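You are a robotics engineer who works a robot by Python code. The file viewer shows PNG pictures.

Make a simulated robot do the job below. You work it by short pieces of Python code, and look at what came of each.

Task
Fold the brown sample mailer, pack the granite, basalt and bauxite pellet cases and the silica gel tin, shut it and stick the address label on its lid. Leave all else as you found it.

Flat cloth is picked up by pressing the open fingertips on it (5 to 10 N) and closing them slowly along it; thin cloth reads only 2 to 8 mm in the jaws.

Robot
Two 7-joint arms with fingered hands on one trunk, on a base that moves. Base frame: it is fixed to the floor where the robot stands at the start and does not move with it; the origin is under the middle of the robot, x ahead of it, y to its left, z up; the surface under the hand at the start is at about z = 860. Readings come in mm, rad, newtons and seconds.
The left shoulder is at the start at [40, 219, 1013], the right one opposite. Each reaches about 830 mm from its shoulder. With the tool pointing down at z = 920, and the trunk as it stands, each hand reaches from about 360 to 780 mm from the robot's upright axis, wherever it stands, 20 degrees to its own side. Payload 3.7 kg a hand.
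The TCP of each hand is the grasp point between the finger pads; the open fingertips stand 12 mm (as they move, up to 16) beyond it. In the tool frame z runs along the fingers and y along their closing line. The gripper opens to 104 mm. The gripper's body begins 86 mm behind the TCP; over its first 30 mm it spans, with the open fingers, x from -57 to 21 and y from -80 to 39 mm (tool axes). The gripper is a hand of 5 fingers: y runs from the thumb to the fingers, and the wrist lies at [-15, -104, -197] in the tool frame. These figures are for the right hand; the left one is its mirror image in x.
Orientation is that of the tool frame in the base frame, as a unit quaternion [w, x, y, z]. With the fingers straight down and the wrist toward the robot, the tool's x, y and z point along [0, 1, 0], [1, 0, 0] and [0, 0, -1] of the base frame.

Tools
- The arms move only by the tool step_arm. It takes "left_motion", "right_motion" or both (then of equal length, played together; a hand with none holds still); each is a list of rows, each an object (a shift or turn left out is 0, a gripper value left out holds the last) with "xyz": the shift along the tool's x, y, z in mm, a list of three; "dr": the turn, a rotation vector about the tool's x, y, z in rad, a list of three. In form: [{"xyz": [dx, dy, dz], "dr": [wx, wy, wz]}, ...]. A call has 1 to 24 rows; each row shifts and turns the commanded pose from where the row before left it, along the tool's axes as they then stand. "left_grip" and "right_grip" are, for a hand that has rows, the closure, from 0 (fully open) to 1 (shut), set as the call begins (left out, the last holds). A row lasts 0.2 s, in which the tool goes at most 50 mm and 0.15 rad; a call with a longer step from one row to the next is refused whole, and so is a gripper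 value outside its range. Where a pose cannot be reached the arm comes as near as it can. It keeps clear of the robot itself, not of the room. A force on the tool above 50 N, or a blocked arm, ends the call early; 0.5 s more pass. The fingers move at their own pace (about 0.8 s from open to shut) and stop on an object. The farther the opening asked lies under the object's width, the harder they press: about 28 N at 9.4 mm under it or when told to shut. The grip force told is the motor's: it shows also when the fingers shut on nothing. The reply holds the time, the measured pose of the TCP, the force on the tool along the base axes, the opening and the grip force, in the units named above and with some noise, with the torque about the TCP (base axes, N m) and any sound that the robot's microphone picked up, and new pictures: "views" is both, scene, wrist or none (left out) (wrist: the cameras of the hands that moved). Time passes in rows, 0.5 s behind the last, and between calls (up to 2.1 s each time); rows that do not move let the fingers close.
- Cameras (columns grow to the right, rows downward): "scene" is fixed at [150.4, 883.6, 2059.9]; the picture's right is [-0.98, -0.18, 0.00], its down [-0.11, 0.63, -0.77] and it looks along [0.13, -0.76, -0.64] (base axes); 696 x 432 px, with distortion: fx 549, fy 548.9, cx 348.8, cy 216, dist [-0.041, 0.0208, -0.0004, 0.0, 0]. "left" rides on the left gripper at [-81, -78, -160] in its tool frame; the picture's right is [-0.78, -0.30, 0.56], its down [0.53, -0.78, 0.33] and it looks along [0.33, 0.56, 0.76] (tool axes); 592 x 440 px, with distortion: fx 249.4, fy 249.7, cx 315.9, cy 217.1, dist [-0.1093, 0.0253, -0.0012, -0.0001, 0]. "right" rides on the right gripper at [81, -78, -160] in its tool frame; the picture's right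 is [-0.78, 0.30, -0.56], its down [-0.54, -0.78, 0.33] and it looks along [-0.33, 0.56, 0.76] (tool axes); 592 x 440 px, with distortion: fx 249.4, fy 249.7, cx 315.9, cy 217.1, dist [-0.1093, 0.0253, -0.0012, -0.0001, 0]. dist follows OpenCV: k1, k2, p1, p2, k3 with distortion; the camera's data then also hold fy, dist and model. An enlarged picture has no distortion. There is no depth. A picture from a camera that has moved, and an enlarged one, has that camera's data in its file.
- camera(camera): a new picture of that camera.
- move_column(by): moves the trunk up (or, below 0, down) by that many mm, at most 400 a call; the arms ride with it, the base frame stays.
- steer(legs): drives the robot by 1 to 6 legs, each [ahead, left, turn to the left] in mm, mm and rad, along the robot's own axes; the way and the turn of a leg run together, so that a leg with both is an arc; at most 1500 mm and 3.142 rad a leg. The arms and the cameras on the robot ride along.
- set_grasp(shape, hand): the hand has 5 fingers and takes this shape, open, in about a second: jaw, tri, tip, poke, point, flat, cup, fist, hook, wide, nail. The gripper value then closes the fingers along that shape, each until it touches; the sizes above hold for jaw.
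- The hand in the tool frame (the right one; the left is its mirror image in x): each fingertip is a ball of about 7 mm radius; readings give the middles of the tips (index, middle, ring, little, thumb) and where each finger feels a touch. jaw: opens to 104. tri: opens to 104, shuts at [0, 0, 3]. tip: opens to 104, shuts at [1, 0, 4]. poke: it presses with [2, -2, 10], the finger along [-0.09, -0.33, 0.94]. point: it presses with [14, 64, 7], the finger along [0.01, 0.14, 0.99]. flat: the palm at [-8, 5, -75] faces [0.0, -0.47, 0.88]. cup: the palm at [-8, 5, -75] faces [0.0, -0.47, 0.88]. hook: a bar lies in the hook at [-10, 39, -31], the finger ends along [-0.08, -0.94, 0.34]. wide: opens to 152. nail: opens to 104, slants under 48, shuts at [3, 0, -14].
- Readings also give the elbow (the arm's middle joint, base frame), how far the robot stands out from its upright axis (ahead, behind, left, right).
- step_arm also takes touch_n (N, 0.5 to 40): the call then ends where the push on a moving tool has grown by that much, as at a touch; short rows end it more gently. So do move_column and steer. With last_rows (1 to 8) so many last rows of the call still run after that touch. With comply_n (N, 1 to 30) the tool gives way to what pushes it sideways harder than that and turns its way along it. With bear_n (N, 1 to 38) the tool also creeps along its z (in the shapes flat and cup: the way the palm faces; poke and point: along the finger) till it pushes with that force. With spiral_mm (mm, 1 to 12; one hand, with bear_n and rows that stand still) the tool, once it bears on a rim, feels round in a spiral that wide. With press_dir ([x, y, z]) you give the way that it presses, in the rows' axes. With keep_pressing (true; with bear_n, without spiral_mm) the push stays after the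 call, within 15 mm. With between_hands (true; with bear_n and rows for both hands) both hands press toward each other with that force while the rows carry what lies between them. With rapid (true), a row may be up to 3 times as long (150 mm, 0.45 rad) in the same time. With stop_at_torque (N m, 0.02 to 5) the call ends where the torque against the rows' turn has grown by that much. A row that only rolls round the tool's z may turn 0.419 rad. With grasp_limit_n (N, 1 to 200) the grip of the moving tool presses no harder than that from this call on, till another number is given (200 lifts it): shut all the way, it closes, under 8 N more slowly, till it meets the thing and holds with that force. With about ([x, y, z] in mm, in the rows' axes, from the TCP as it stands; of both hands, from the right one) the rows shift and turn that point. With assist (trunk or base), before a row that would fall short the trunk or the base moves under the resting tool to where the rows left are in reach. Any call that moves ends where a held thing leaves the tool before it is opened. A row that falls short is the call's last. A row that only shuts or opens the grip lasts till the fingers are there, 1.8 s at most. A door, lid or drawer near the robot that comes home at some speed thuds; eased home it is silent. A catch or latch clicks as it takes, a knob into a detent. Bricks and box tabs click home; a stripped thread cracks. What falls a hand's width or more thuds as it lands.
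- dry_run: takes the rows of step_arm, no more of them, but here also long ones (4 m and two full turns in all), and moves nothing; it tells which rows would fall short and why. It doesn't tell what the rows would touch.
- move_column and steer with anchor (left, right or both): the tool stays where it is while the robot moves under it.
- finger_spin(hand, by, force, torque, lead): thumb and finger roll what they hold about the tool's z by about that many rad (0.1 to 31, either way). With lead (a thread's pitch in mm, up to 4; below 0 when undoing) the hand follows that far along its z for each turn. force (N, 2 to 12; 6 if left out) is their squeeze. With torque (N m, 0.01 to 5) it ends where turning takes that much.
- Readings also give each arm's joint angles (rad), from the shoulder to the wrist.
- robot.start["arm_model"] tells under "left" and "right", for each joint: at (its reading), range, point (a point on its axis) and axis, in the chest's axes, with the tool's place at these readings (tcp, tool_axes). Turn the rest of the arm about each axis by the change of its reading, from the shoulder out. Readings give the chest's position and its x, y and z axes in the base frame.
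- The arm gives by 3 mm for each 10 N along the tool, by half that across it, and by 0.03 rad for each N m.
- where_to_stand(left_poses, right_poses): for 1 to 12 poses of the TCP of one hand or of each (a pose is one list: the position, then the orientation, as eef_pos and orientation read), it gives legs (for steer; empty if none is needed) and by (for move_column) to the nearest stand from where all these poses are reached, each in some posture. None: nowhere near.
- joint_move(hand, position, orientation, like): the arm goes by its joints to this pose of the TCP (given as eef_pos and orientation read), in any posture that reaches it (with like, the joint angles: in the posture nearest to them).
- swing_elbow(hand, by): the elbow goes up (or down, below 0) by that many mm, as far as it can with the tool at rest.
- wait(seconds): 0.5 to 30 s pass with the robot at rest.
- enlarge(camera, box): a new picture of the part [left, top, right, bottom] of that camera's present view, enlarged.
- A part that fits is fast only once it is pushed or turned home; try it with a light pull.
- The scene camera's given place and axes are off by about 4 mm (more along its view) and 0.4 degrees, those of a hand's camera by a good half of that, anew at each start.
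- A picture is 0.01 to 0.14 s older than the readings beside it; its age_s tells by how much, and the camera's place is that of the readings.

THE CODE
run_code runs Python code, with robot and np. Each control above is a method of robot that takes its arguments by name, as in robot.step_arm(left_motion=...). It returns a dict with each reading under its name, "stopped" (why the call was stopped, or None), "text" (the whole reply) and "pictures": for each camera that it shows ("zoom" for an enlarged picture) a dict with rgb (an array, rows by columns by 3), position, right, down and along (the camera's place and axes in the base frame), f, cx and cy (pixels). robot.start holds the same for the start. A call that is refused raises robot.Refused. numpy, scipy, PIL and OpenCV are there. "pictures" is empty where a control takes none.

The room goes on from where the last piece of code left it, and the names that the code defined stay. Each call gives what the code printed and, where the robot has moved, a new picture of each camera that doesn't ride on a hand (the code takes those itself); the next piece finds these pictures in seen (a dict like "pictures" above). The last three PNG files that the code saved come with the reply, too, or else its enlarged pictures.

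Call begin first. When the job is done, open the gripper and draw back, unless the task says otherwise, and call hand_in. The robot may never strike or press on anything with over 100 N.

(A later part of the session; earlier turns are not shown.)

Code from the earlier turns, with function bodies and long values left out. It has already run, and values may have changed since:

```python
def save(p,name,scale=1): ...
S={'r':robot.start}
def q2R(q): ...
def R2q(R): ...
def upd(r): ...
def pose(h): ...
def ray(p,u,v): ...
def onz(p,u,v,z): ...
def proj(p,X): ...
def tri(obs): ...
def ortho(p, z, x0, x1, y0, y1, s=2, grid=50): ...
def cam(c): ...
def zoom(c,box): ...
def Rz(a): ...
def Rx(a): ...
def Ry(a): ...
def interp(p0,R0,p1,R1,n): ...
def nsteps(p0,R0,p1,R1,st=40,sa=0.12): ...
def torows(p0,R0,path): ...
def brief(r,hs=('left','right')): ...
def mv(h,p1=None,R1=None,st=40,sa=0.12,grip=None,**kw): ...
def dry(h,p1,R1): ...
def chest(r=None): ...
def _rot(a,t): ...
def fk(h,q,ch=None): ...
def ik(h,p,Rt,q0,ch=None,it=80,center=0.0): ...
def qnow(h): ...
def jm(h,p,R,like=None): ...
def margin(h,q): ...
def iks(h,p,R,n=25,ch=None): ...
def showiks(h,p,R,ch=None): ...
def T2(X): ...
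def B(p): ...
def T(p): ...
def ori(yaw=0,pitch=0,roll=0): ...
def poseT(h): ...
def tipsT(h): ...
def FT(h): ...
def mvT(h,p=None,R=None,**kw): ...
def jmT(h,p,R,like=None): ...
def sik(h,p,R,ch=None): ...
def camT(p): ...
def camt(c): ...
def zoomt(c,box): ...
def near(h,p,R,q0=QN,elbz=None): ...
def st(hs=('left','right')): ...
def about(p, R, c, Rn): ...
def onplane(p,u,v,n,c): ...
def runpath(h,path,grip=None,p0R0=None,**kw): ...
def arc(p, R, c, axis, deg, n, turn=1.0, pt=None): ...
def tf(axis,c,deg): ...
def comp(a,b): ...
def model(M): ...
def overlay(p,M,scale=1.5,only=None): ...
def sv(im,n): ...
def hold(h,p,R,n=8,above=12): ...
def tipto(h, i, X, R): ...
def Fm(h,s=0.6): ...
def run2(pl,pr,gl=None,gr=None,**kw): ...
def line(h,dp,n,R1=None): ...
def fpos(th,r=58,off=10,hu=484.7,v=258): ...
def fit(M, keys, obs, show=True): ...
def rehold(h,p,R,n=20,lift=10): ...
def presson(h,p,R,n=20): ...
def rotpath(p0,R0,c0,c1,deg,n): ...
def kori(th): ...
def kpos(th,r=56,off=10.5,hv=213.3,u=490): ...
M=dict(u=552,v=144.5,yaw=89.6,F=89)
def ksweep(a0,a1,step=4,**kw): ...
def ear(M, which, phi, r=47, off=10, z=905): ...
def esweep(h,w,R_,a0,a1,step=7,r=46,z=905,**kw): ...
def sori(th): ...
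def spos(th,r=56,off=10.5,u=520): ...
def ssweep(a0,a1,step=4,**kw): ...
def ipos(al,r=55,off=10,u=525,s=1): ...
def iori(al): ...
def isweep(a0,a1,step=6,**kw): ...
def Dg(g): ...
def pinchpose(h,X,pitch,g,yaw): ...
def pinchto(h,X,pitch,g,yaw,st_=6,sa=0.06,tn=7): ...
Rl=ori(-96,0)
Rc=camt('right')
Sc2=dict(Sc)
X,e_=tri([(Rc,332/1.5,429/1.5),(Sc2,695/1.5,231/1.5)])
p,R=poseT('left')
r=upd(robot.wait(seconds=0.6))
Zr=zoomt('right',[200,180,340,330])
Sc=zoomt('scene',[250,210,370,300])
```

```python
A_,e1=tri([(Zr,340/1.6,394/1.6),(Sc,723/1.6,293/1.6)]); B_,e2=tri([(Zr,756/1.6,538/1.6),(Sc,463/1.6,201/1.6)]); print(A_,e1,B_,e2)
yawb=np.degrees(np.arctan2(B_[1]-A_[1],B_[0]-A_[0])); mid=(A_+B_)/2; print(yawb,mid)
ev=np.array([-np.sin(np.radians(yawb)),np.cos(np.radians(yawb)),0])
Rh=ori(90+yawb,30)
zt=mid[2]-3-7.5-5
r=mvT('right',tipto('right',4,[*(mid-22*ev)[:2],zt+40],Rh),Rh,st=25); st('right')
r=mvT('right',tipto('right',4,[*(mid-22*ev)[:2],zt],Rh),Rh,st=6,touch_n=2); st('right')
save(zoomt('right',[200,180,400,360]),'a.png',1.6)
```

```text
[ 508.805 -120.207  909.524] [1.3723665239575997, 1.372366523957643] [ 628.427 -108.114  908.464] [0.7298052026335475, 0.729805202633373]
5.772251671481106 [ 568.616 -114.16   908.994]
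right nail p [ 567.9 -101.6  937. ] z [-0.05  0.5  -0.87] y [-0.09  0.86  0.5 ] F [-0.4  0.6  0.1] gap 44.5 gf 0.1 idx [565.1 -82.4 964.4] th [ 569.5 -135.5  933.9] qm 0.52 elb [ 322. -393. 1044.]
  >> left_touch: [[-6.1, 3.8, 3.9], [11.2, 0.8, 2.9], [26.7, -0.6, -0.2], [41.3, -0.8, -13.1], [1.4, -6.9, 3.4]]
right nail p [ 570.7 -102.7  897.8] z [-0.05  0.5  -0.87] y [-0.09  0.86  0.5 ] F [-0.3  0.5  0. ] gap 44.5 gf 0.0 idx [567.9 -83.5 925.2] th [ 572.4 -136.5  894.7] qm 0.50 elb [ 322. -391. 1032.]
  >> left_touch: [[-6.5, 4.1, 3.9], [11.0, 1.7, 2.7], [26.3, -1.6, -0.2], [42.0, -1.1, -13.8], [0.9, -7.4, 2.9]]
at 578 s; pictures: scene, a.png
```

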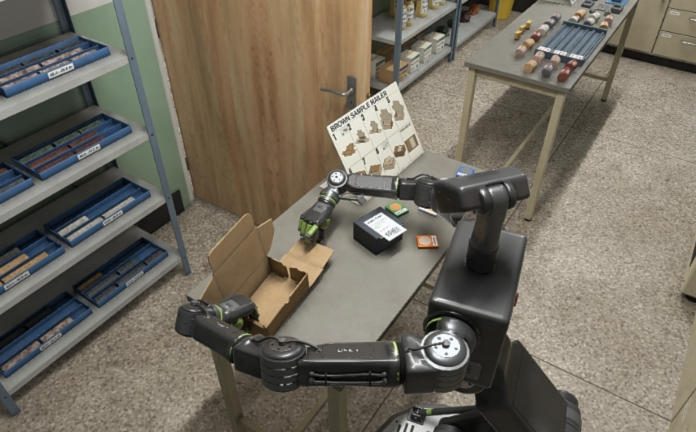

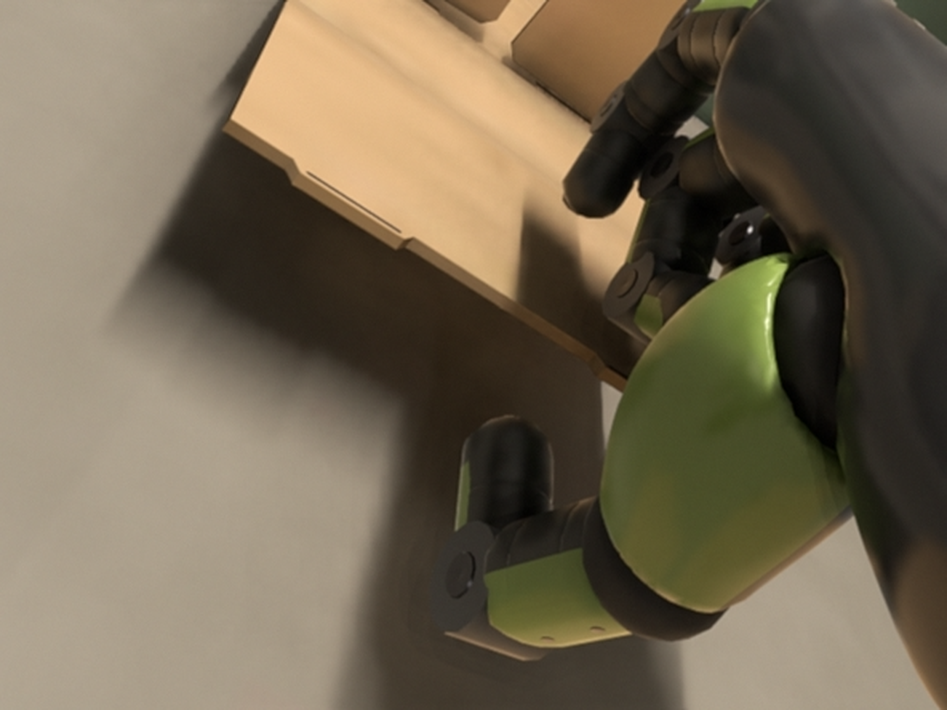

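```python
r=mvT('right',tipto('right',4,[*(mid+17*ev)[:2],zt],Rh),Rh,st=6,touch_n=2); st('right')
p,R=poseT('left')
r=runpath('left',arc(p,R,[535,232,859],[-0.995,-0.1,0],-22,12),touch_n=6); st()
M.update(u=544.5,v=128,yaw=5.8,sR=15)
sv(overlay(camt('right'),M,1.5),'a.png')
Sc=zoomt('scene',[200,200,380,360]); Sc['position']=Sc['position']+np.array([0,3.3,0]); sv(overlay(Sc,M,1.5),'b.png')
```

```text
right nail p [564.2 -64.4 895.6] z [-0.05  0.5  -0.87] y [-0.09  0.86  0.5 ] F [-0.3  0.3  0.3] gap 44.5 gf 0.1 idx [561.3 -45.1 923. ] th [566.  -98.2 892.5] qm 0.55 elb [ 328. -375. 1027.]
  >> left_touch: [[-5.5, 4.1, 3.5], [11.1, 1.3, 3.2], [27.3, -1.5, 0.6], [41.9, -2.1, -13.6], [1.0, -6.9, 3.0]]
left jaw p [523.7 223.3 906.5] z [-0.02  0.09 -1.  ] y [-0.09 -0.99 -0.09] F [-0.1  1.6 -0.6] gap 0.1 gf 28.1 idx [516.1 218.3 902.1] th [524.9 236.4 904.5] qm 0.39 elb [ 273.  369. 1186.]
right nail p [565.5 -64.6 896.9] z [-0.05  0.5  -0.87] y [-0.09  0.86  0.5 ] F [-0.  -1.7  0. ] gap 45.9 gf 0.0 idx [562.7 -45.4 924.4] th [568.2 -98.5 894.7] qm 0.53 elb [ 329. -380. 1026.]
  >> left_touch: [[-8.3, 3.5, 4.6], [10.3, -0.2, 2.2], [27.3, -2.8, -0.1], -, [0.1, -8.3, 3.0]] | right_touch: [-, -, -, -, [0.5, -25.2, -19.2]]
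at 583 s; pictures: scene, a.png, b.png
```

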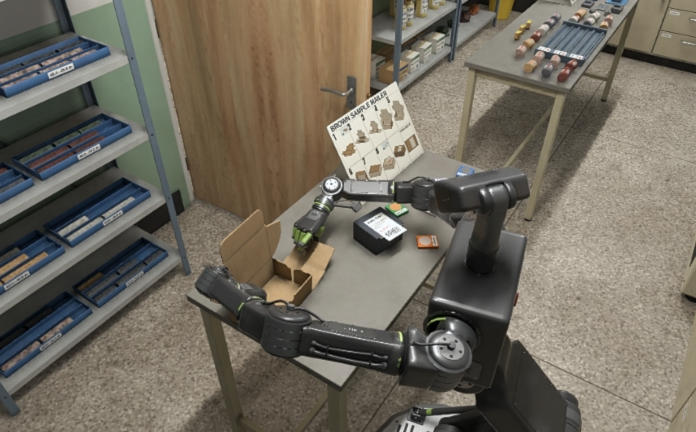

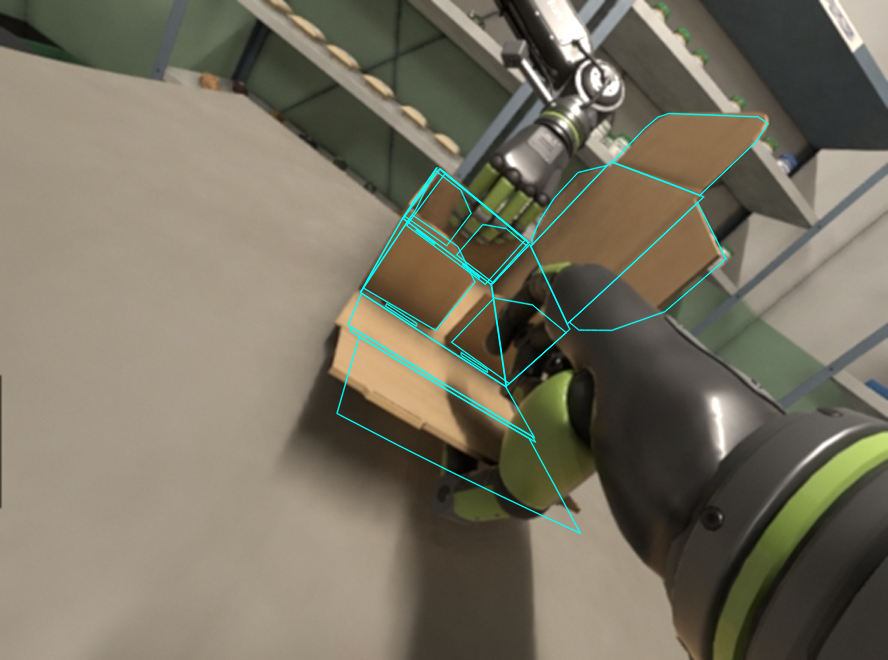

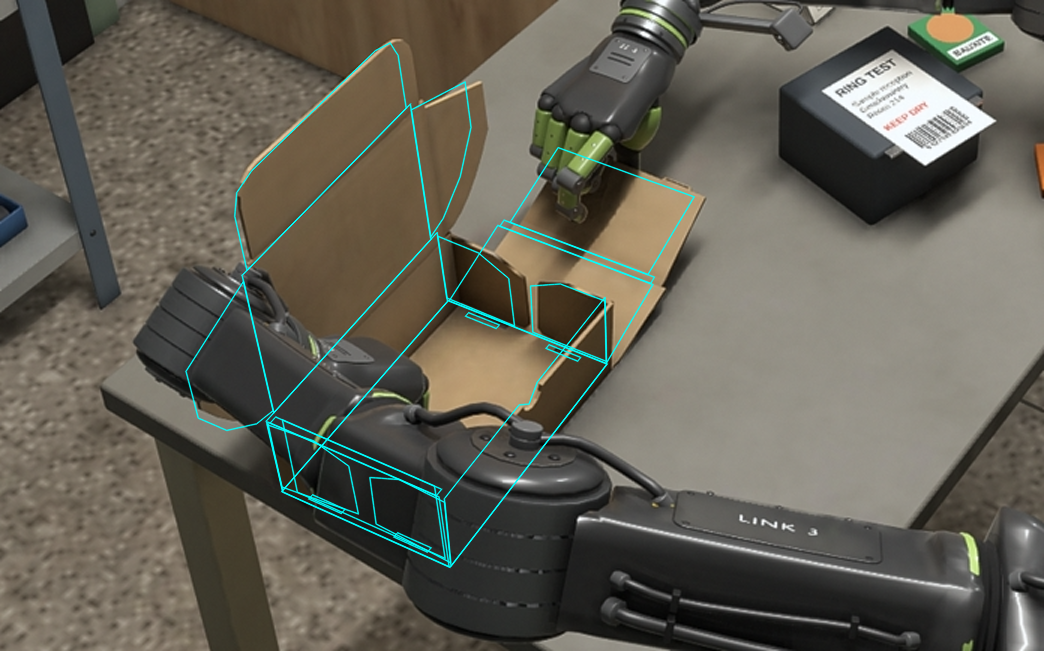

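```python
M.update(u=541.5,v=128,yaw=4.6)
def BX(d,e,z): return Rz(M['yaw'])@np.array([d,e,0.])+[M['u'],M['v'],z]
def hpos(th):
    a=np.radians(th); r=np.interp(th,[15,85],[130,126]); return BX(np.interp(th,[15,45],[9,-14]),-102-r*np.cos(a),861.5+r*np.sin(a))
Rh=ori(90+M['yaw'],28)
def hsweep(a0,a1,step=3.5,**kw):
    n=max(1,int(np.ceil(abs(a1-a0)/step)))
    return runpath('right',[(tipto('right',4,hpos(a),Rh),Rh) for a in np.linspace(a0,a1,n+1)[1:]],**kw)
for a0,a1 in ((15,40),(40,62),(62,80)):
    r=hsweep(a0,a1,touch_n=5); s_=r['stopped']; print(a1,tipsT('right')[4].round(1),Fm('right').round(2),FT('left').round(1),s_)
    if s_: break
M.update(sR=72,pR=12,iR=12)
sv(overlay(camt('right'),M,1.5),'a.png')
Sc=zoomt('scene',[200,200,380,360]); Sc['position']=Sc['position']+np.array([0,3.3,0]); sv(overlay(Sc,M,1.5),'b.png')
```

```text
40 [545.2 -70.6 942.7] [ 0.43 -0.29 -0.35] [-0.6  1.5  0.3] None
62 [540.6 -33.4 974.4] [ 0.11 -1.03 -0.45] [0.2 1.2 0.1] None
80 [537.    2.7 981.8] [ 0.01 -1.25 -0.15] [-0.1  0.9  0.4] None
at 592 s; pictures: scene, a.png, b.png
```

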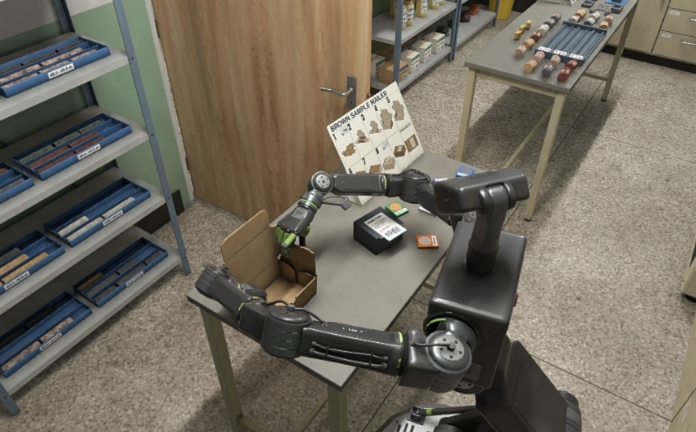

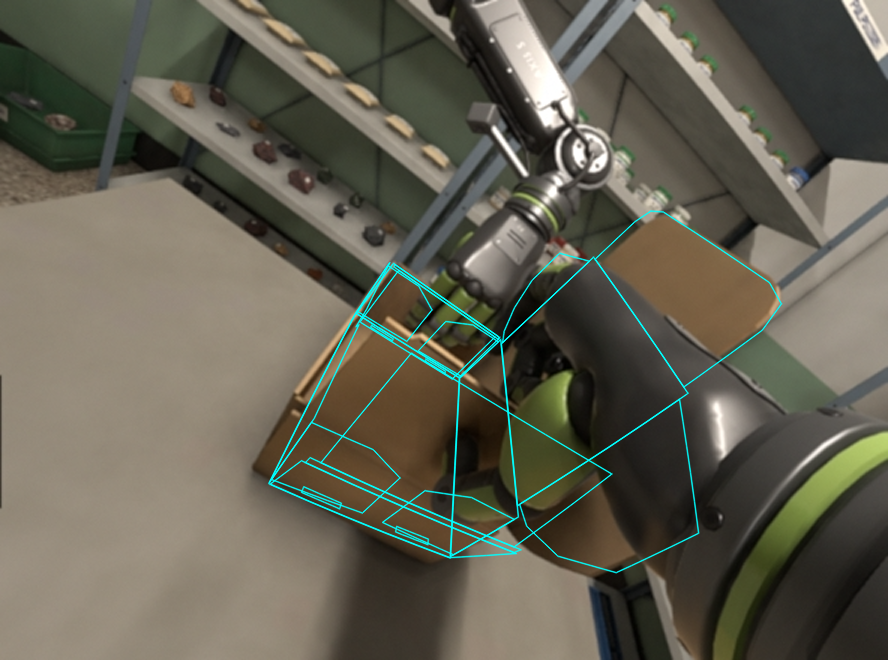

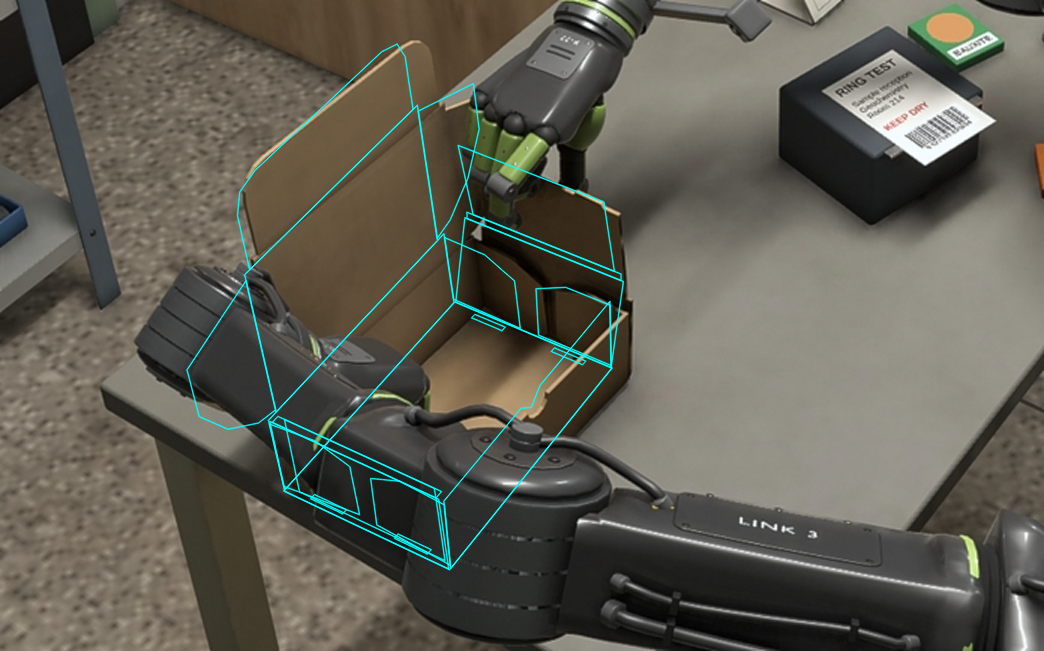

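```python
r=hsweep(80,42,step=6)
p,R=poseT('right'); r=mvT('right',p+[0,-45,10],R,st=12); r=mvT('right',p+[0,-60,70],R,st=25)
r=upd(robot.step_arm(left_motion=[{}]*4,left_grip=0.65))
p,R=poseT('left'); r=mvT('left',p+[0,0,68],R,st=12)
upd(robot.set_grasp(shape='flat',hand='right')); st()
M.update(u=535,v=128,yaw=1,sR=55,pR=3,iR=3)
sv(overlay(camt('left'),M,1.5),'a.png')
Sc=zoomt('scene',[200,200,380,360]); Sc['position']=Sc['position']+np.array([0,3.3,0]); sv(overlay(Sc,M,1.5),'b.png')
sv(overlay(camt('right'),M,1.5),'c.png')
```

```text
left jaw p [521.  221.4 973.9] z [-0.02  0.09 -1.  ] y [-0.1  -0.99 -0.09] F [0.3 0.1 0.1] gap 35.7 gf 0.0 idx [512.2 198.1 968.2] th [523.1 249.3 972.8] qm 0.42 elb [ 262.  367. 1221.]
right flat p [ 543.3  -97.  1018.4] z [-0.04  0.47 -0.88] y [-0.07  0.88  0.47] F [-0.6 -0.7  0.6] gap 96.1 gf 0.1 idx [ 525.7  -25.4 1082.5] th [ 492.3  -77.3 1083.3] qm 0.54 elb [ 319. -411. 1077.]
at 601 s; pictures: scene, a.png, b.png, c.png
```

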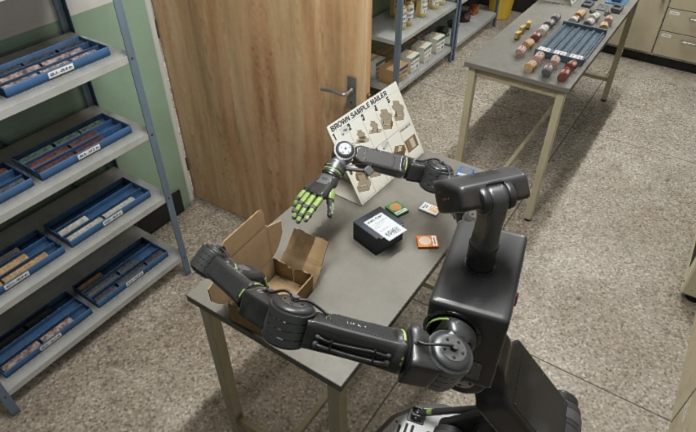

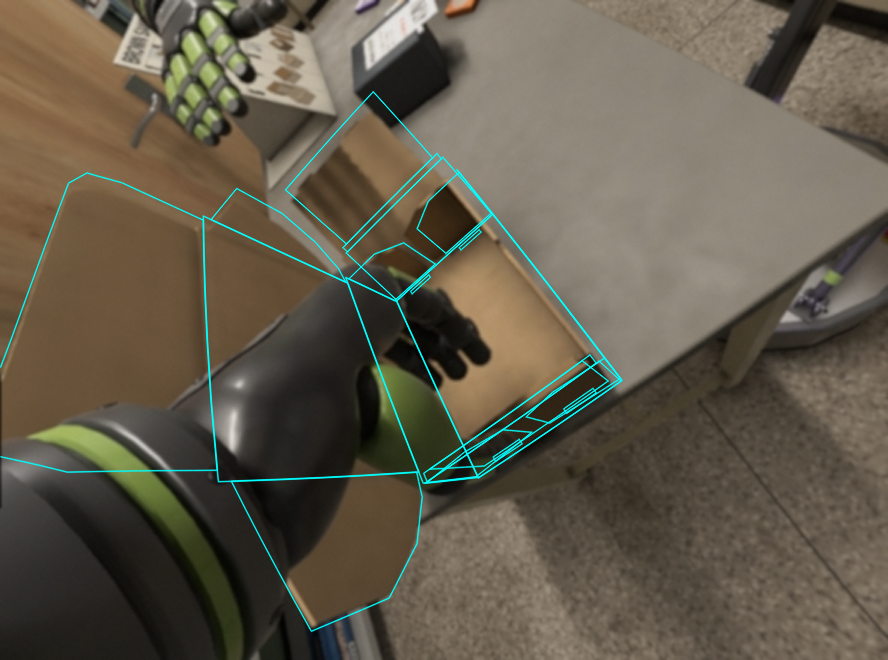

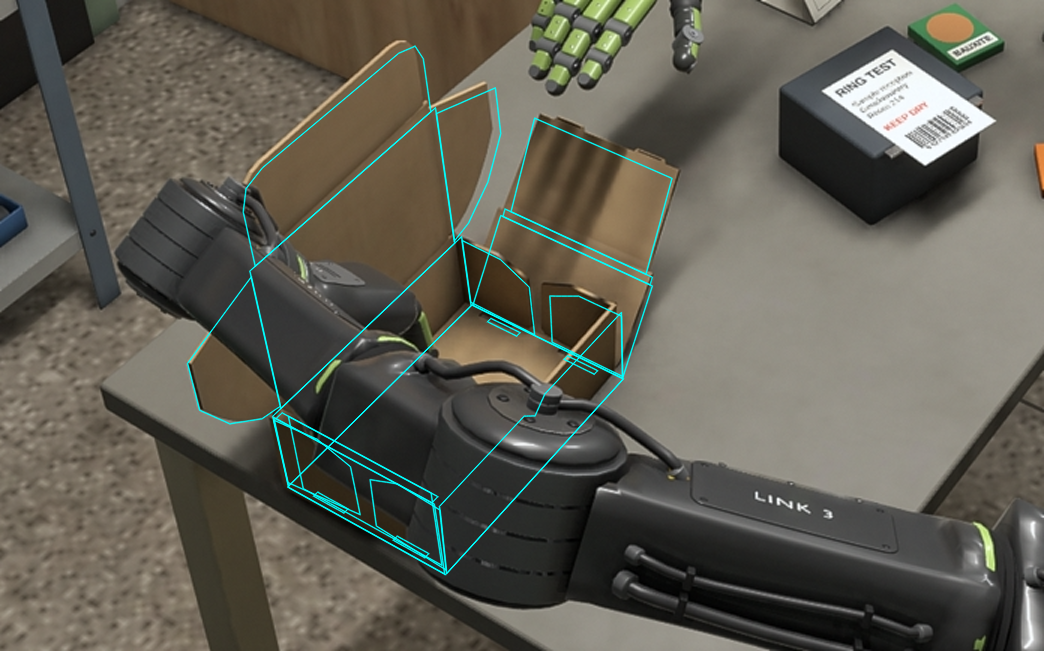

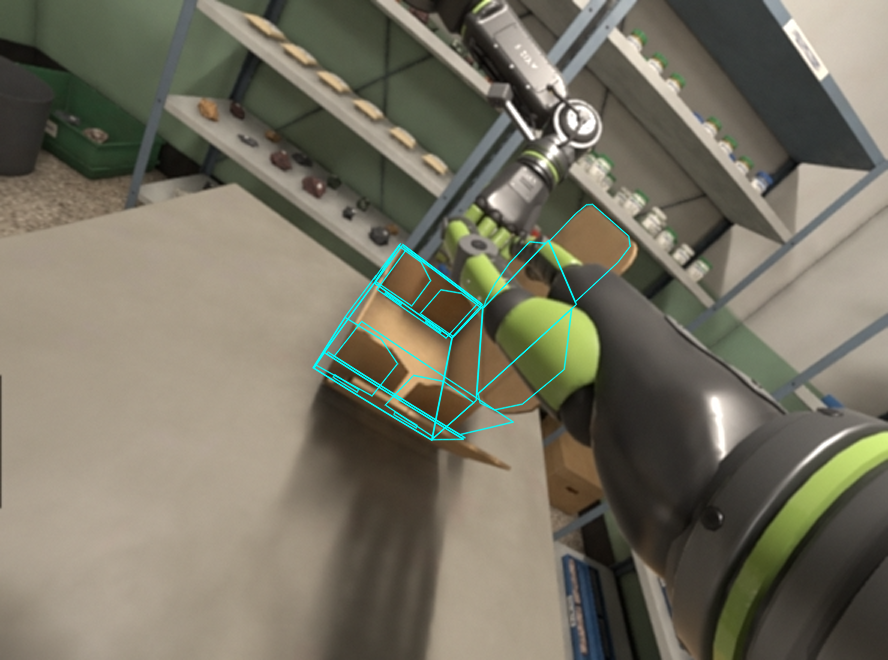

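```python
Rl=ori(-68,3)
r=mvT('left',[528,170,975],Rl,grip=1.0); r=upd(robot.step_arm(left_motion=[{}]*3)); r=mvT('left',[528,170,884],Rl,st=15,touch_n=3); presson('left',[528,170,874],Rl,22)
M.update(u=537,v=126,yaw=1.7,sR=44)
Zl=zoomt('left',[250,20,430,200]); sv(overlay(Zl,M,1.5),'a.png')
Sc=zoomt('scene',[230,215,346,330]); Sc['position']=Sc['position']+np.array([0,3.3,0]); sv(overlay(Sc,M,1.5),'b.png')
```

```text
left jaw p [528.6 168.5 873.7] z [ 0.02 -0.06 -1.  ] y [ 0.38 -0.92  0.06] F [-4.   1.4 20.8] gap 0.0 gf 28.0 idx [523.2 163.4 870.2] th [528.5 168.5 872.1] qm 0.36 elb [ 256.  398. 1188.]
  >> left_mean force: [-2.62, 2.61, 18.57] | left_still pressing with: 22 | right_mean force: [-0.01, 0.11, 0.0]
at 611 s; pictures: scene, a.png, b.png
```

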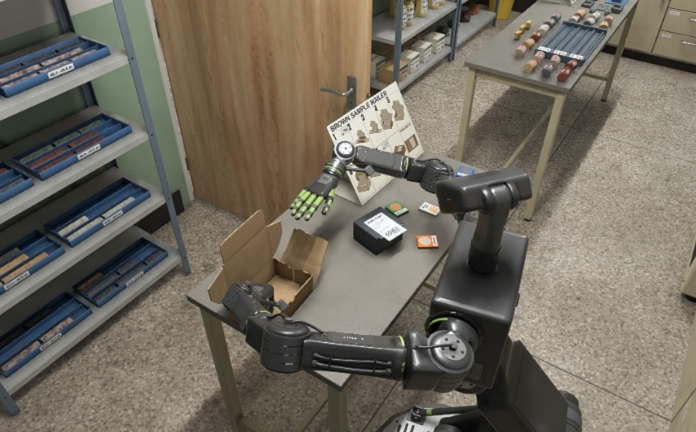

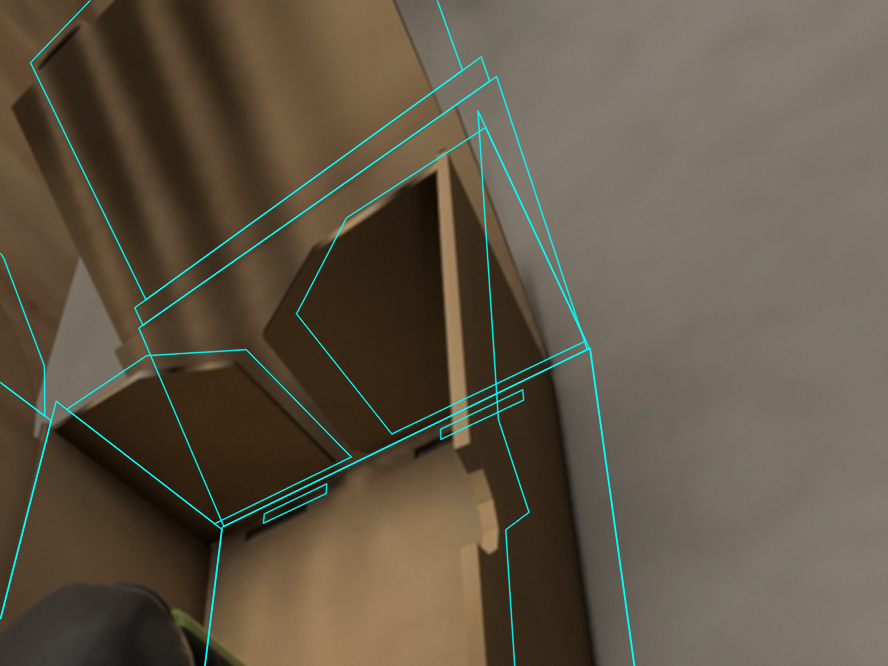

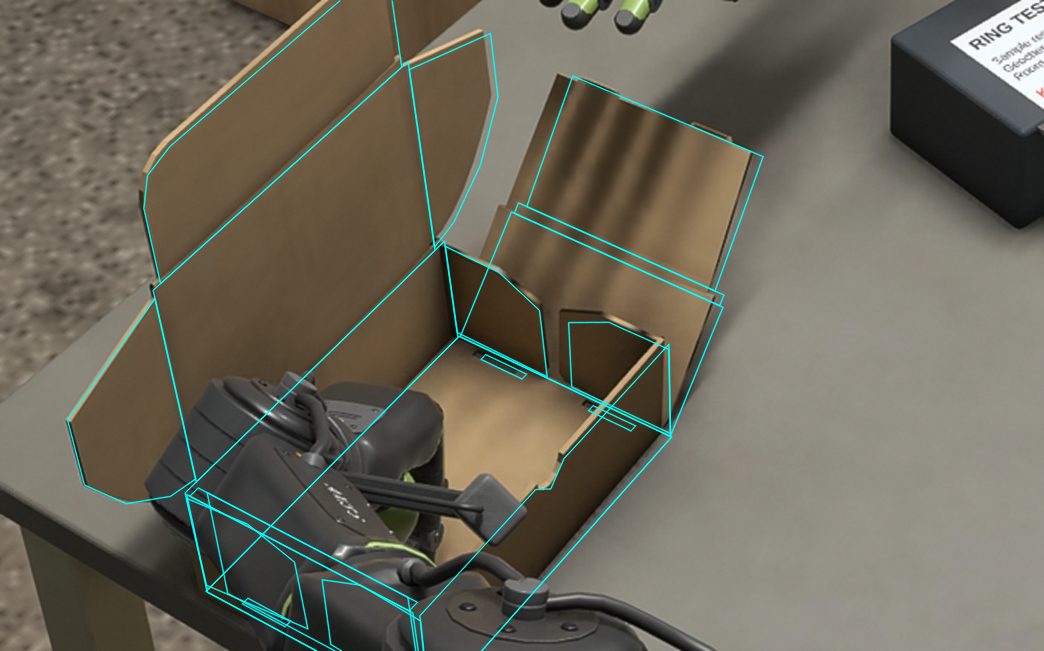

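```python
M.update(u=539.5,v=126.5,yaw=3.0,F=89,K=89)
def rpos(th,r=122,off=10,d=-12):
    a=np.radians(th); return BX(d,-102-r*np.cos(a)-off*np.sin(a),861.5+r*np.sin(a)-off*np.cos(a))
def iposR(al,r=54,off=10,d=-12):
    a=np.radians(al); return BX(d,-(102-4*np.sin(a/2)/0.707-r*np.sin(a)+off*np.cos(a)),934+6*np.cos(a/2)+r*np.cos(a)+off*np.sin(a))
def ioriR(al): return ori(85+M['yaw'],np.interp(al,[0,90,120],[25,-8,-15]))
R_=ioriR(0)
p=tipto('right',1,rpos(36)+[0,-45,40],R_); near('right',p,R_,qnow('right'))
r=mvT('right',tipto('right',1,rpos(36)+[0,-45,110],R_),R_,st=25)
r=mvT('right',tipto('right',1,rpos(36)+[0,-45,5],R_),R_,st=15,touch_n=3); st('right')
if not r['stopped']:
    path=[(tipto('right',1,X,R_),R_) for X in list(np.linspace(rpos(36)+[0,-35,5],rpos(38),4))+[rpos(a) for a in np.linspace(42,86,12)]+[iposR(0)]]
    r=runpath('right',path,touch_n=5); print(r['stopped'],tipsT('right')[1].round(1),Fm('right').round(2))
Sc=zoomt('scene',[230,200,370,330]); save(Sc,'b.png',1.5)
save(zoomt('left',[230,0,450,200]),'a.png',1.5)
```

```text
right [ 0.879  1.203 -0.946  1.379  2.428 -1.223 -1.468] err 0.0 0.000 m 0.43 elb [ 251. -466. 1062.]
right flat p [ 527.9 -213.2  873.8] z [ 0.01  0.42 -0.91] y [0.03 0.91 0.42] F [0.4 0.5 1.7] gap 96.1 gf 0.1 idx [ 517.5 -135.7  936.6] th [ 489.3 -180.   940.3] qm 0.43 elb [ 254. -463. 1052.]
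STOPPED: stopped in row 7 (right hand): the force on the tool changed by as much as was asked; the commanded pose now lies on the row's line, as far along as the tool got
  >> left_still pressing with: 22 | right_touch: [-, -, -, -, [21.9, 3.8, -64.6]] | stopped in row 7 (right hand): the force on the tool changed by as much as was asked; the commanded pose now lies on the row's line, as far along as the tool got
at 618 s; pictures: scene, b.png, a.png
```

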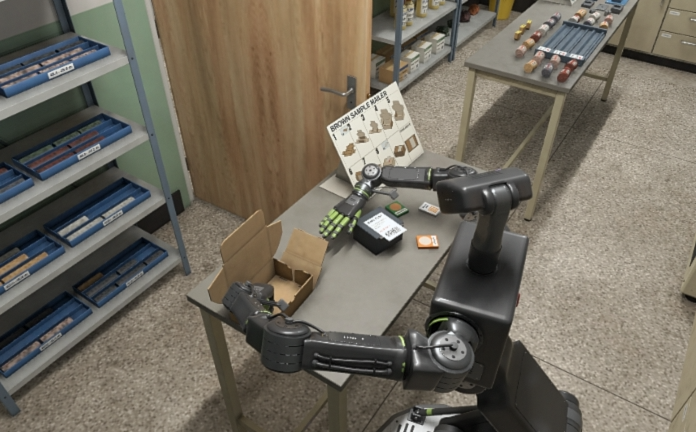

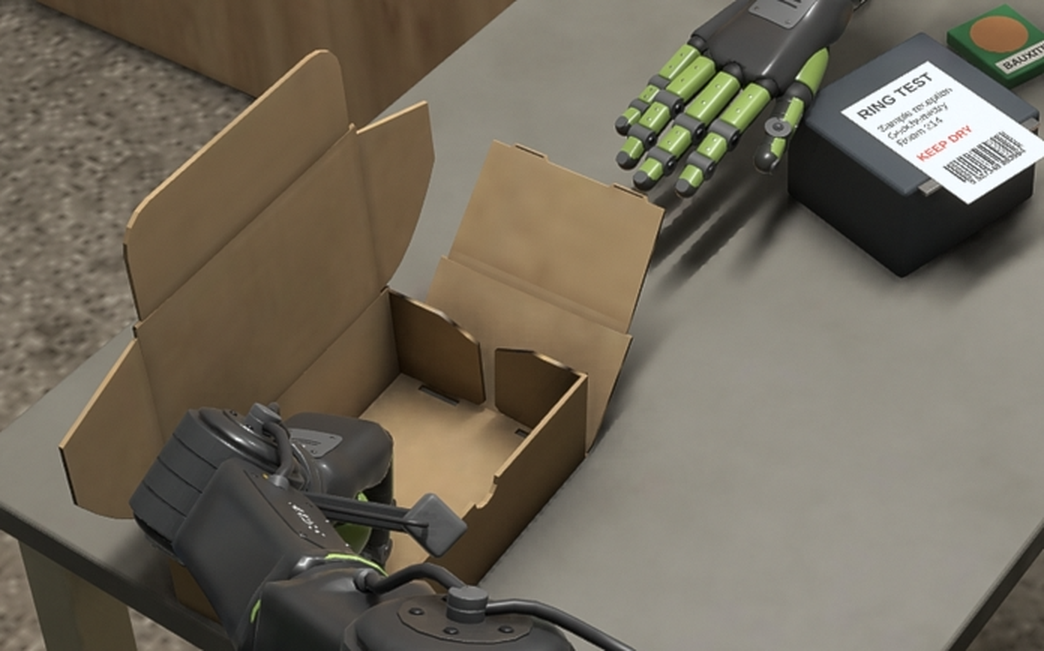

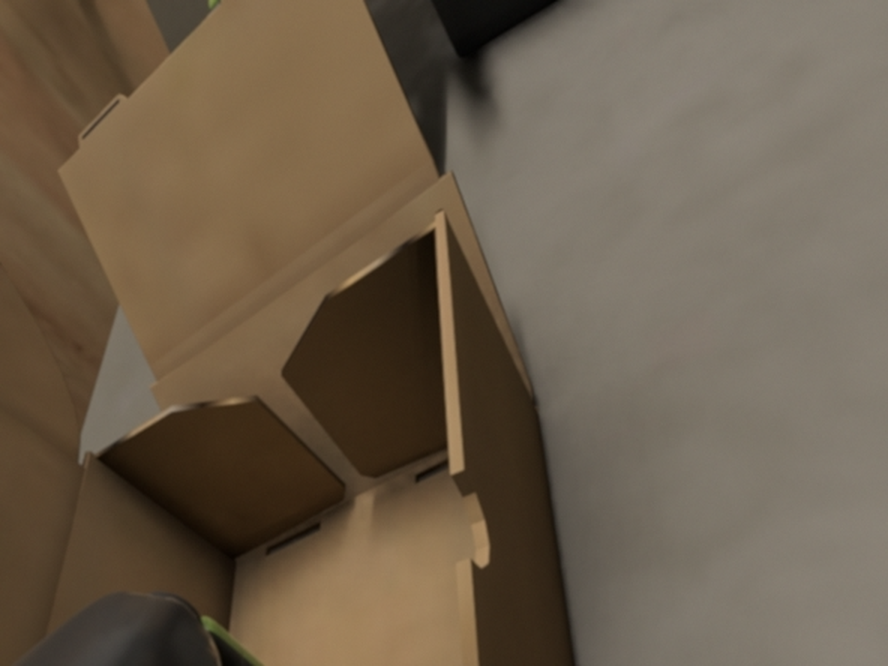

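```python
p,R=poseT('right'); r=mvT('right',p+[4,0,10],R,st=5); st('right')
X0=tipsT('right')[1]
path=[(tipto('right',1,X,R_),R_) for X in list(np.linspace(X0,rpos(46,r=131),6)[1:])+[rpos(a,r=np.interp(a,[46,70],[131,122])) for a in np.linspace(50,86,11)]+[iposR(0)]]
r=runpath('right',path,touch_n=4); print(r['stopped'],tipsT('right')[1].round(1),Fm('right').round(2))
def isweepR(a0,a1,step=6,**kw):
    n=max(1,int(np.ceil(abs(a1-a0)/step)))
    return runpath('right',[(tipto('right',1,iposR(a),ioriR(a)),ioriR(a)) for a in np.linspace(a0,a1,n+1)[1:]],**kw)
if not r['stopped']:
  for a0,a1 in ((0,30),(30,60),(60,85)):
    r=isweepR(a0,a1,touch_n=6); s_=r['stopped']; print(a1,tipsT('right')[1].round(1),Fm('right').round(2),FT('left').round(1),s_)
    if s_: break
Sc=zoomt('scene',[230,200,400,340]); save(Sc,'b.png',1.5)
save(zoomt('left',[230,0,450,200]),'a.png',1.5)
```

```text
right flat p [ 530.7 -214.7  884.1] z [ 0.01  0.42 -0.91] y [0.03 0.91 0.42] F [ 0.4  0.1 -0.1] gap 96.1 gf 0.0 idx [ 520.3 -137.2  946.9] th [ 490.4 -181.9  950.6] qm 0.44 elb [ 256. -461. 1053.]
  >> left_still pressing with: 22
None [533.4  12.6 991.4] [-0.1  -0.12  0.07]
30 [533.   45.1 991.1] [ 0.35 -0.77  0.82] [-4.5  1.6 21.5] None
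60 [529.4  61.2 965. ] [-0.11 -0.79  0.98] [-4.6  1.4 22.2] None
85 [528.6  81.6 948.9] [ 0.33 -0.56  1.34] [-4.4  1.2 22. ] None
at 634 s; pictures: scene, b.png, a.png
```

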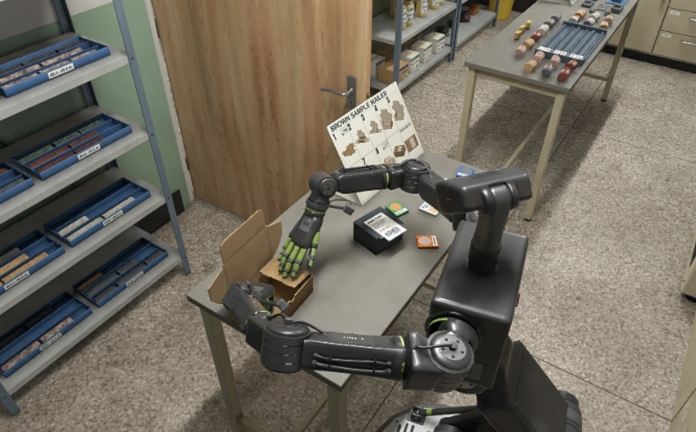

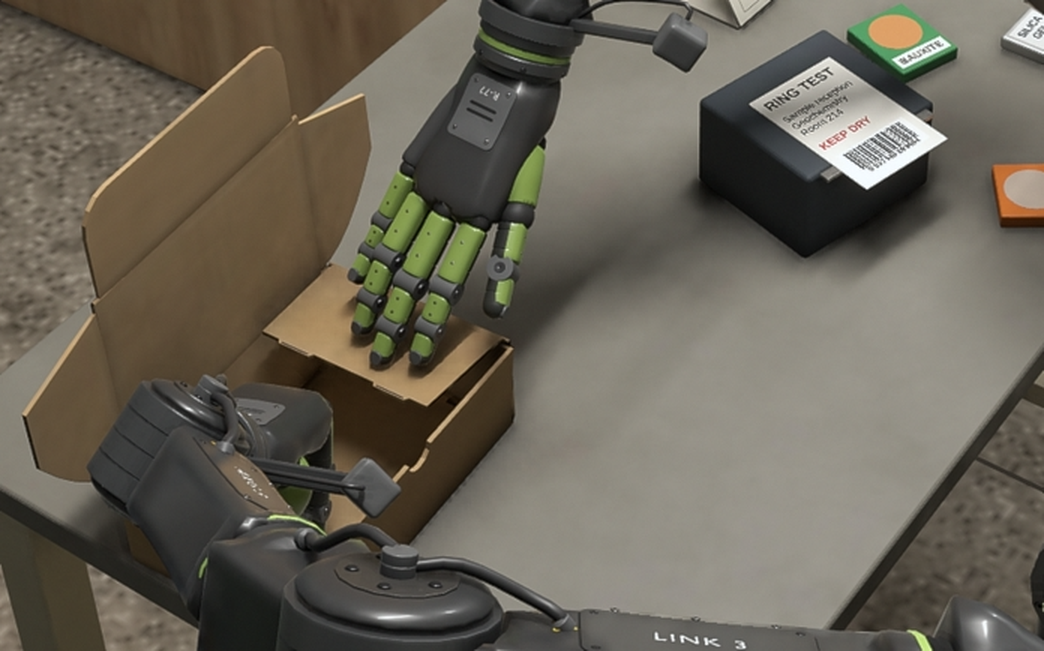

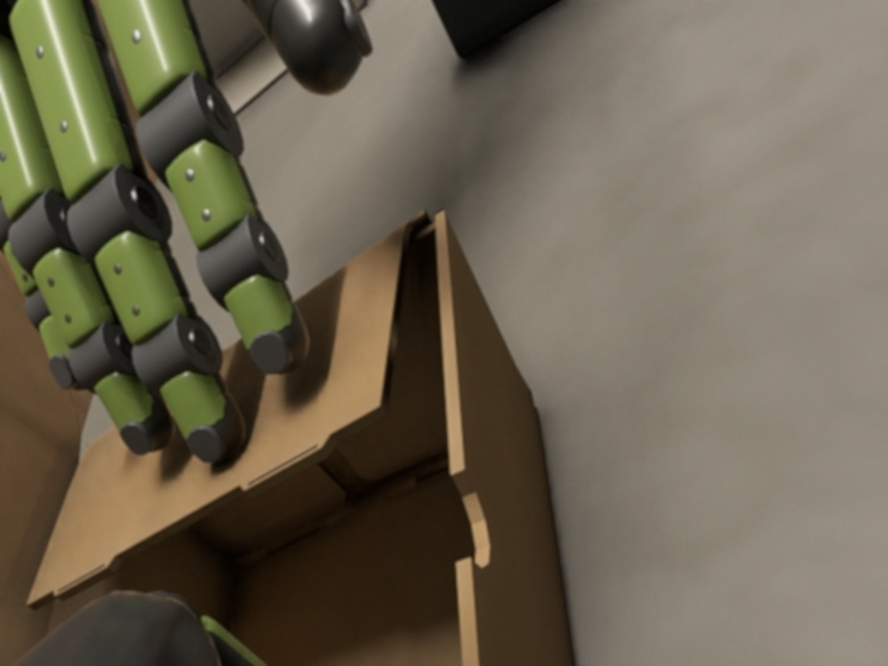

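```python
r=isweepR(85,113,touch_n=4); print(r['stopped'],tipsT('right')[1].round(1),Fm('right').round(2))
p,R=poseT('right'); r=mvT('right',p+[0,-25,85],R,st=15); 
p,R=poseT('right'); yr=90+M['yaw']; r=mvT('right',p+[0,-45,20],ori(yr-2,20),st=20)
upd(robot.set_grasp(shape='jaw',hand='right')); st('right')
p,R=pinchpose('right',BX(-13,-160,925),52,0.38,yr); q=near('right',p,R,qnow('right'))
print('cam',p+R@np.array([81,-78,-160]),'wrist',p+R@np.array([-15,-104,-197]))
p,R=pinchpose('right',BX(-13,-147,908),52,0.38,yr); q=near('right',p,R,q)
print('cam',p+R@np.array([81,-78,-160]),'wrist',p+R@np.array([-15,-104,-197]))
M.update(sR=64,pR=36,iR=36)
sv(overlay(zoomt('left',[230,0,450,200]),M,1.5),'a.png')
Sc=zoomt('scene',[230,200,400,340]); Sc['position']=Sc['position']+np.array([0,3.3,0]); sv(overlay(Sc,M,1.5),'b.png')
```

```text
None [528.6  80.7 924.4] [-0.01  0.58  1.4 ]
right jaw p [ 513.8  -96.5 1035. ] z [-0.01  0.34 -0.94] y [-0.02  0.94  0.34] F [ 0.8  0.6 -0.1] gap 99.1 gf 0.1 idx [ 506.1  -42.6 1049.9] th [ 504.7 -144.  1013.3] qm 0.67 elb [ 306. -428. 1097.]
  >> left_still pressing with: 22
right [ 0.851  0.807 -0.858  1.381  2.604 -1.027 -1.51 ] err 0.0 0.000 m 0.26 elb [ 308. -381.  994.]
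cam [ 461.97  -190.227  994.904] wrist [ 560.202 -230.304  997.195]
right [ 0.833  0.769 -0.87   1.359  2.591 -1.012 -1.541] err 0.0 0.000 m 0.27 elb [ 310. -372.  985.]
cam [ 461.29  -177.244  977.904] wrist [ 559.522 -217.322  980.195]
at 641 s; pictures: scene, a.png, b.png
```

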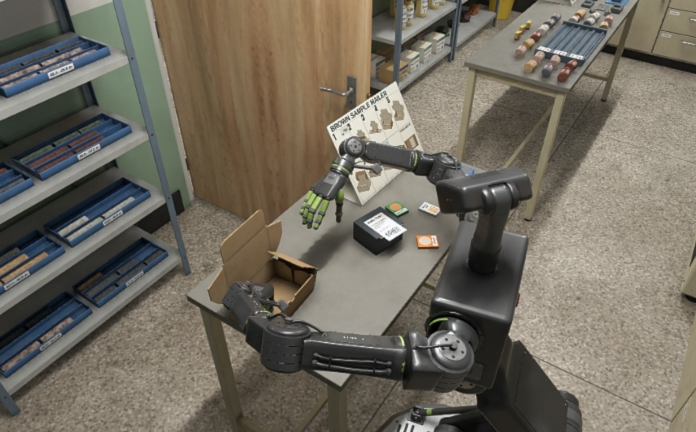

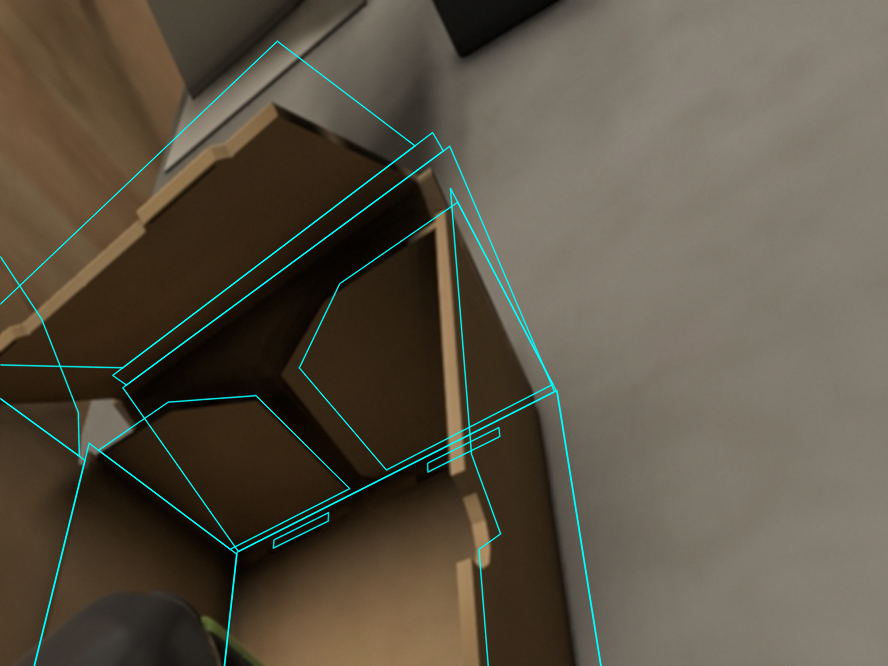

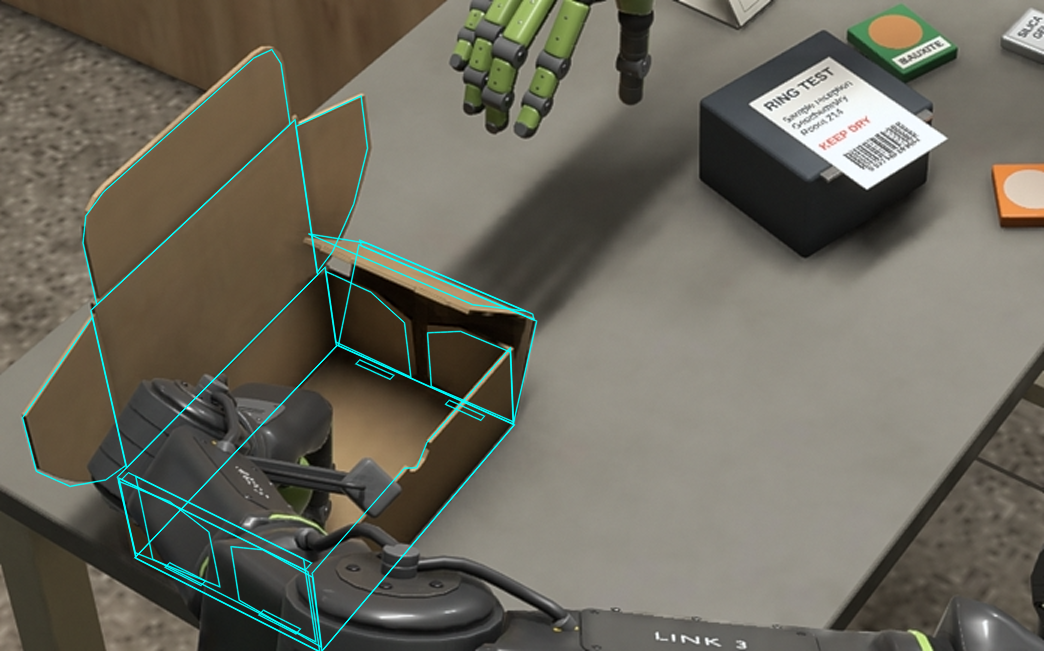

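```python
r=upd(robot.swing_elbow(hand='right',by=50)); st('right')
p,R=pinchpose('right',BX(-13,-152,945),44,0.38,yr)
r=mvT('right',p,R,grip=0.38,st=25); st('right')
for X,pi,g in ((BX(-13,-146,910),44,0.38),(BX(-13,-114,906),43,0.38),(BX(-13,-113.5,905),30,0.43),(BX(-13,-113.5,905),12,0.5),(BX(-13,-113.5,902),-2,0.58)):
    if pinchto('right',X,pi,g,yr): break
    print('   elbow',T(S['r']['right_elbow']).round())
save(zoomt('left',[230,0,450,200]),'a.png',1.5)
```

```text
right jaw p [ 513.   -96.  1035.4] z [-0.01  0.34 -0.94] y [-0.02  0.94  0.34] F [-0.6  0.7 -0.8] gap 102.8 gf 0.1 idx [ 506.4  -43.7 1050.3] th [ 514.3 -151.8 1012.6] qm 0.52 elb [ 304. -437. 1144.]
  >> left_still pressing with: 22
right jaw p [536.    0.4 974.6] z [-0.04  0.7  -0.72] y [-0.04  0.72  0.7 ] F [ 0.3 -0.2 -0.3] gap 64.3 gf 0.0 idx [528.3  29.8 997.8] th [536.9 -24.7 946.1] qm 0.28 elb [ 327. -385. 1046.]
  >> left_still pressing with: 22
pitch 44 g 0.38 th [533.4 -20.2 908.5] idx [524.5  37.1 962.4] mid [541.4  38.9 962.5] F [0.1 0.1 0.7] gap 65.8 gf 0.0  []
   elbow [ 319. -370. 1015.]
pitch 43 g 0.38 th [532.4   9.5 905.7] idx [523.   67.4 959. ] mid [539.9  69.3 959. ] F [ 0.2 -1.1 -0.1] gap 67.0 gf 5.3  []
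   elbow [ 328. -355. 1012.]
pitch 30 g 0.43 th [532.9  15.2 906.1] idx [524.2  74.7 940.9] mid [541.   76.5 941.4] F [ 1.2 -1.5  1. ] gap 54.4 gf 0.5  []
   elbow [ 346. -351. 1046.]
pitch 12 g 0.5 th [532.1  13.4 904.7] idx [522.2  75.3 916.7] mid [539.9  76.4 917.7] F [0.6 0.8 0.4] gap 47.7 gf 0.2  []
   elbow [ 371. -328. 1088.]
pitch -2 g 0.58 th [532.3  14.9 902.3] idx [523.8  66.5 900.8] mid [540.3  68.2 901.2] F [0.4 1.1 1.6] gap 38.9 gf 0.9  []
   elbow [ 385. -304. 1115.]
at 653 s; pictures: scene, a.png
```

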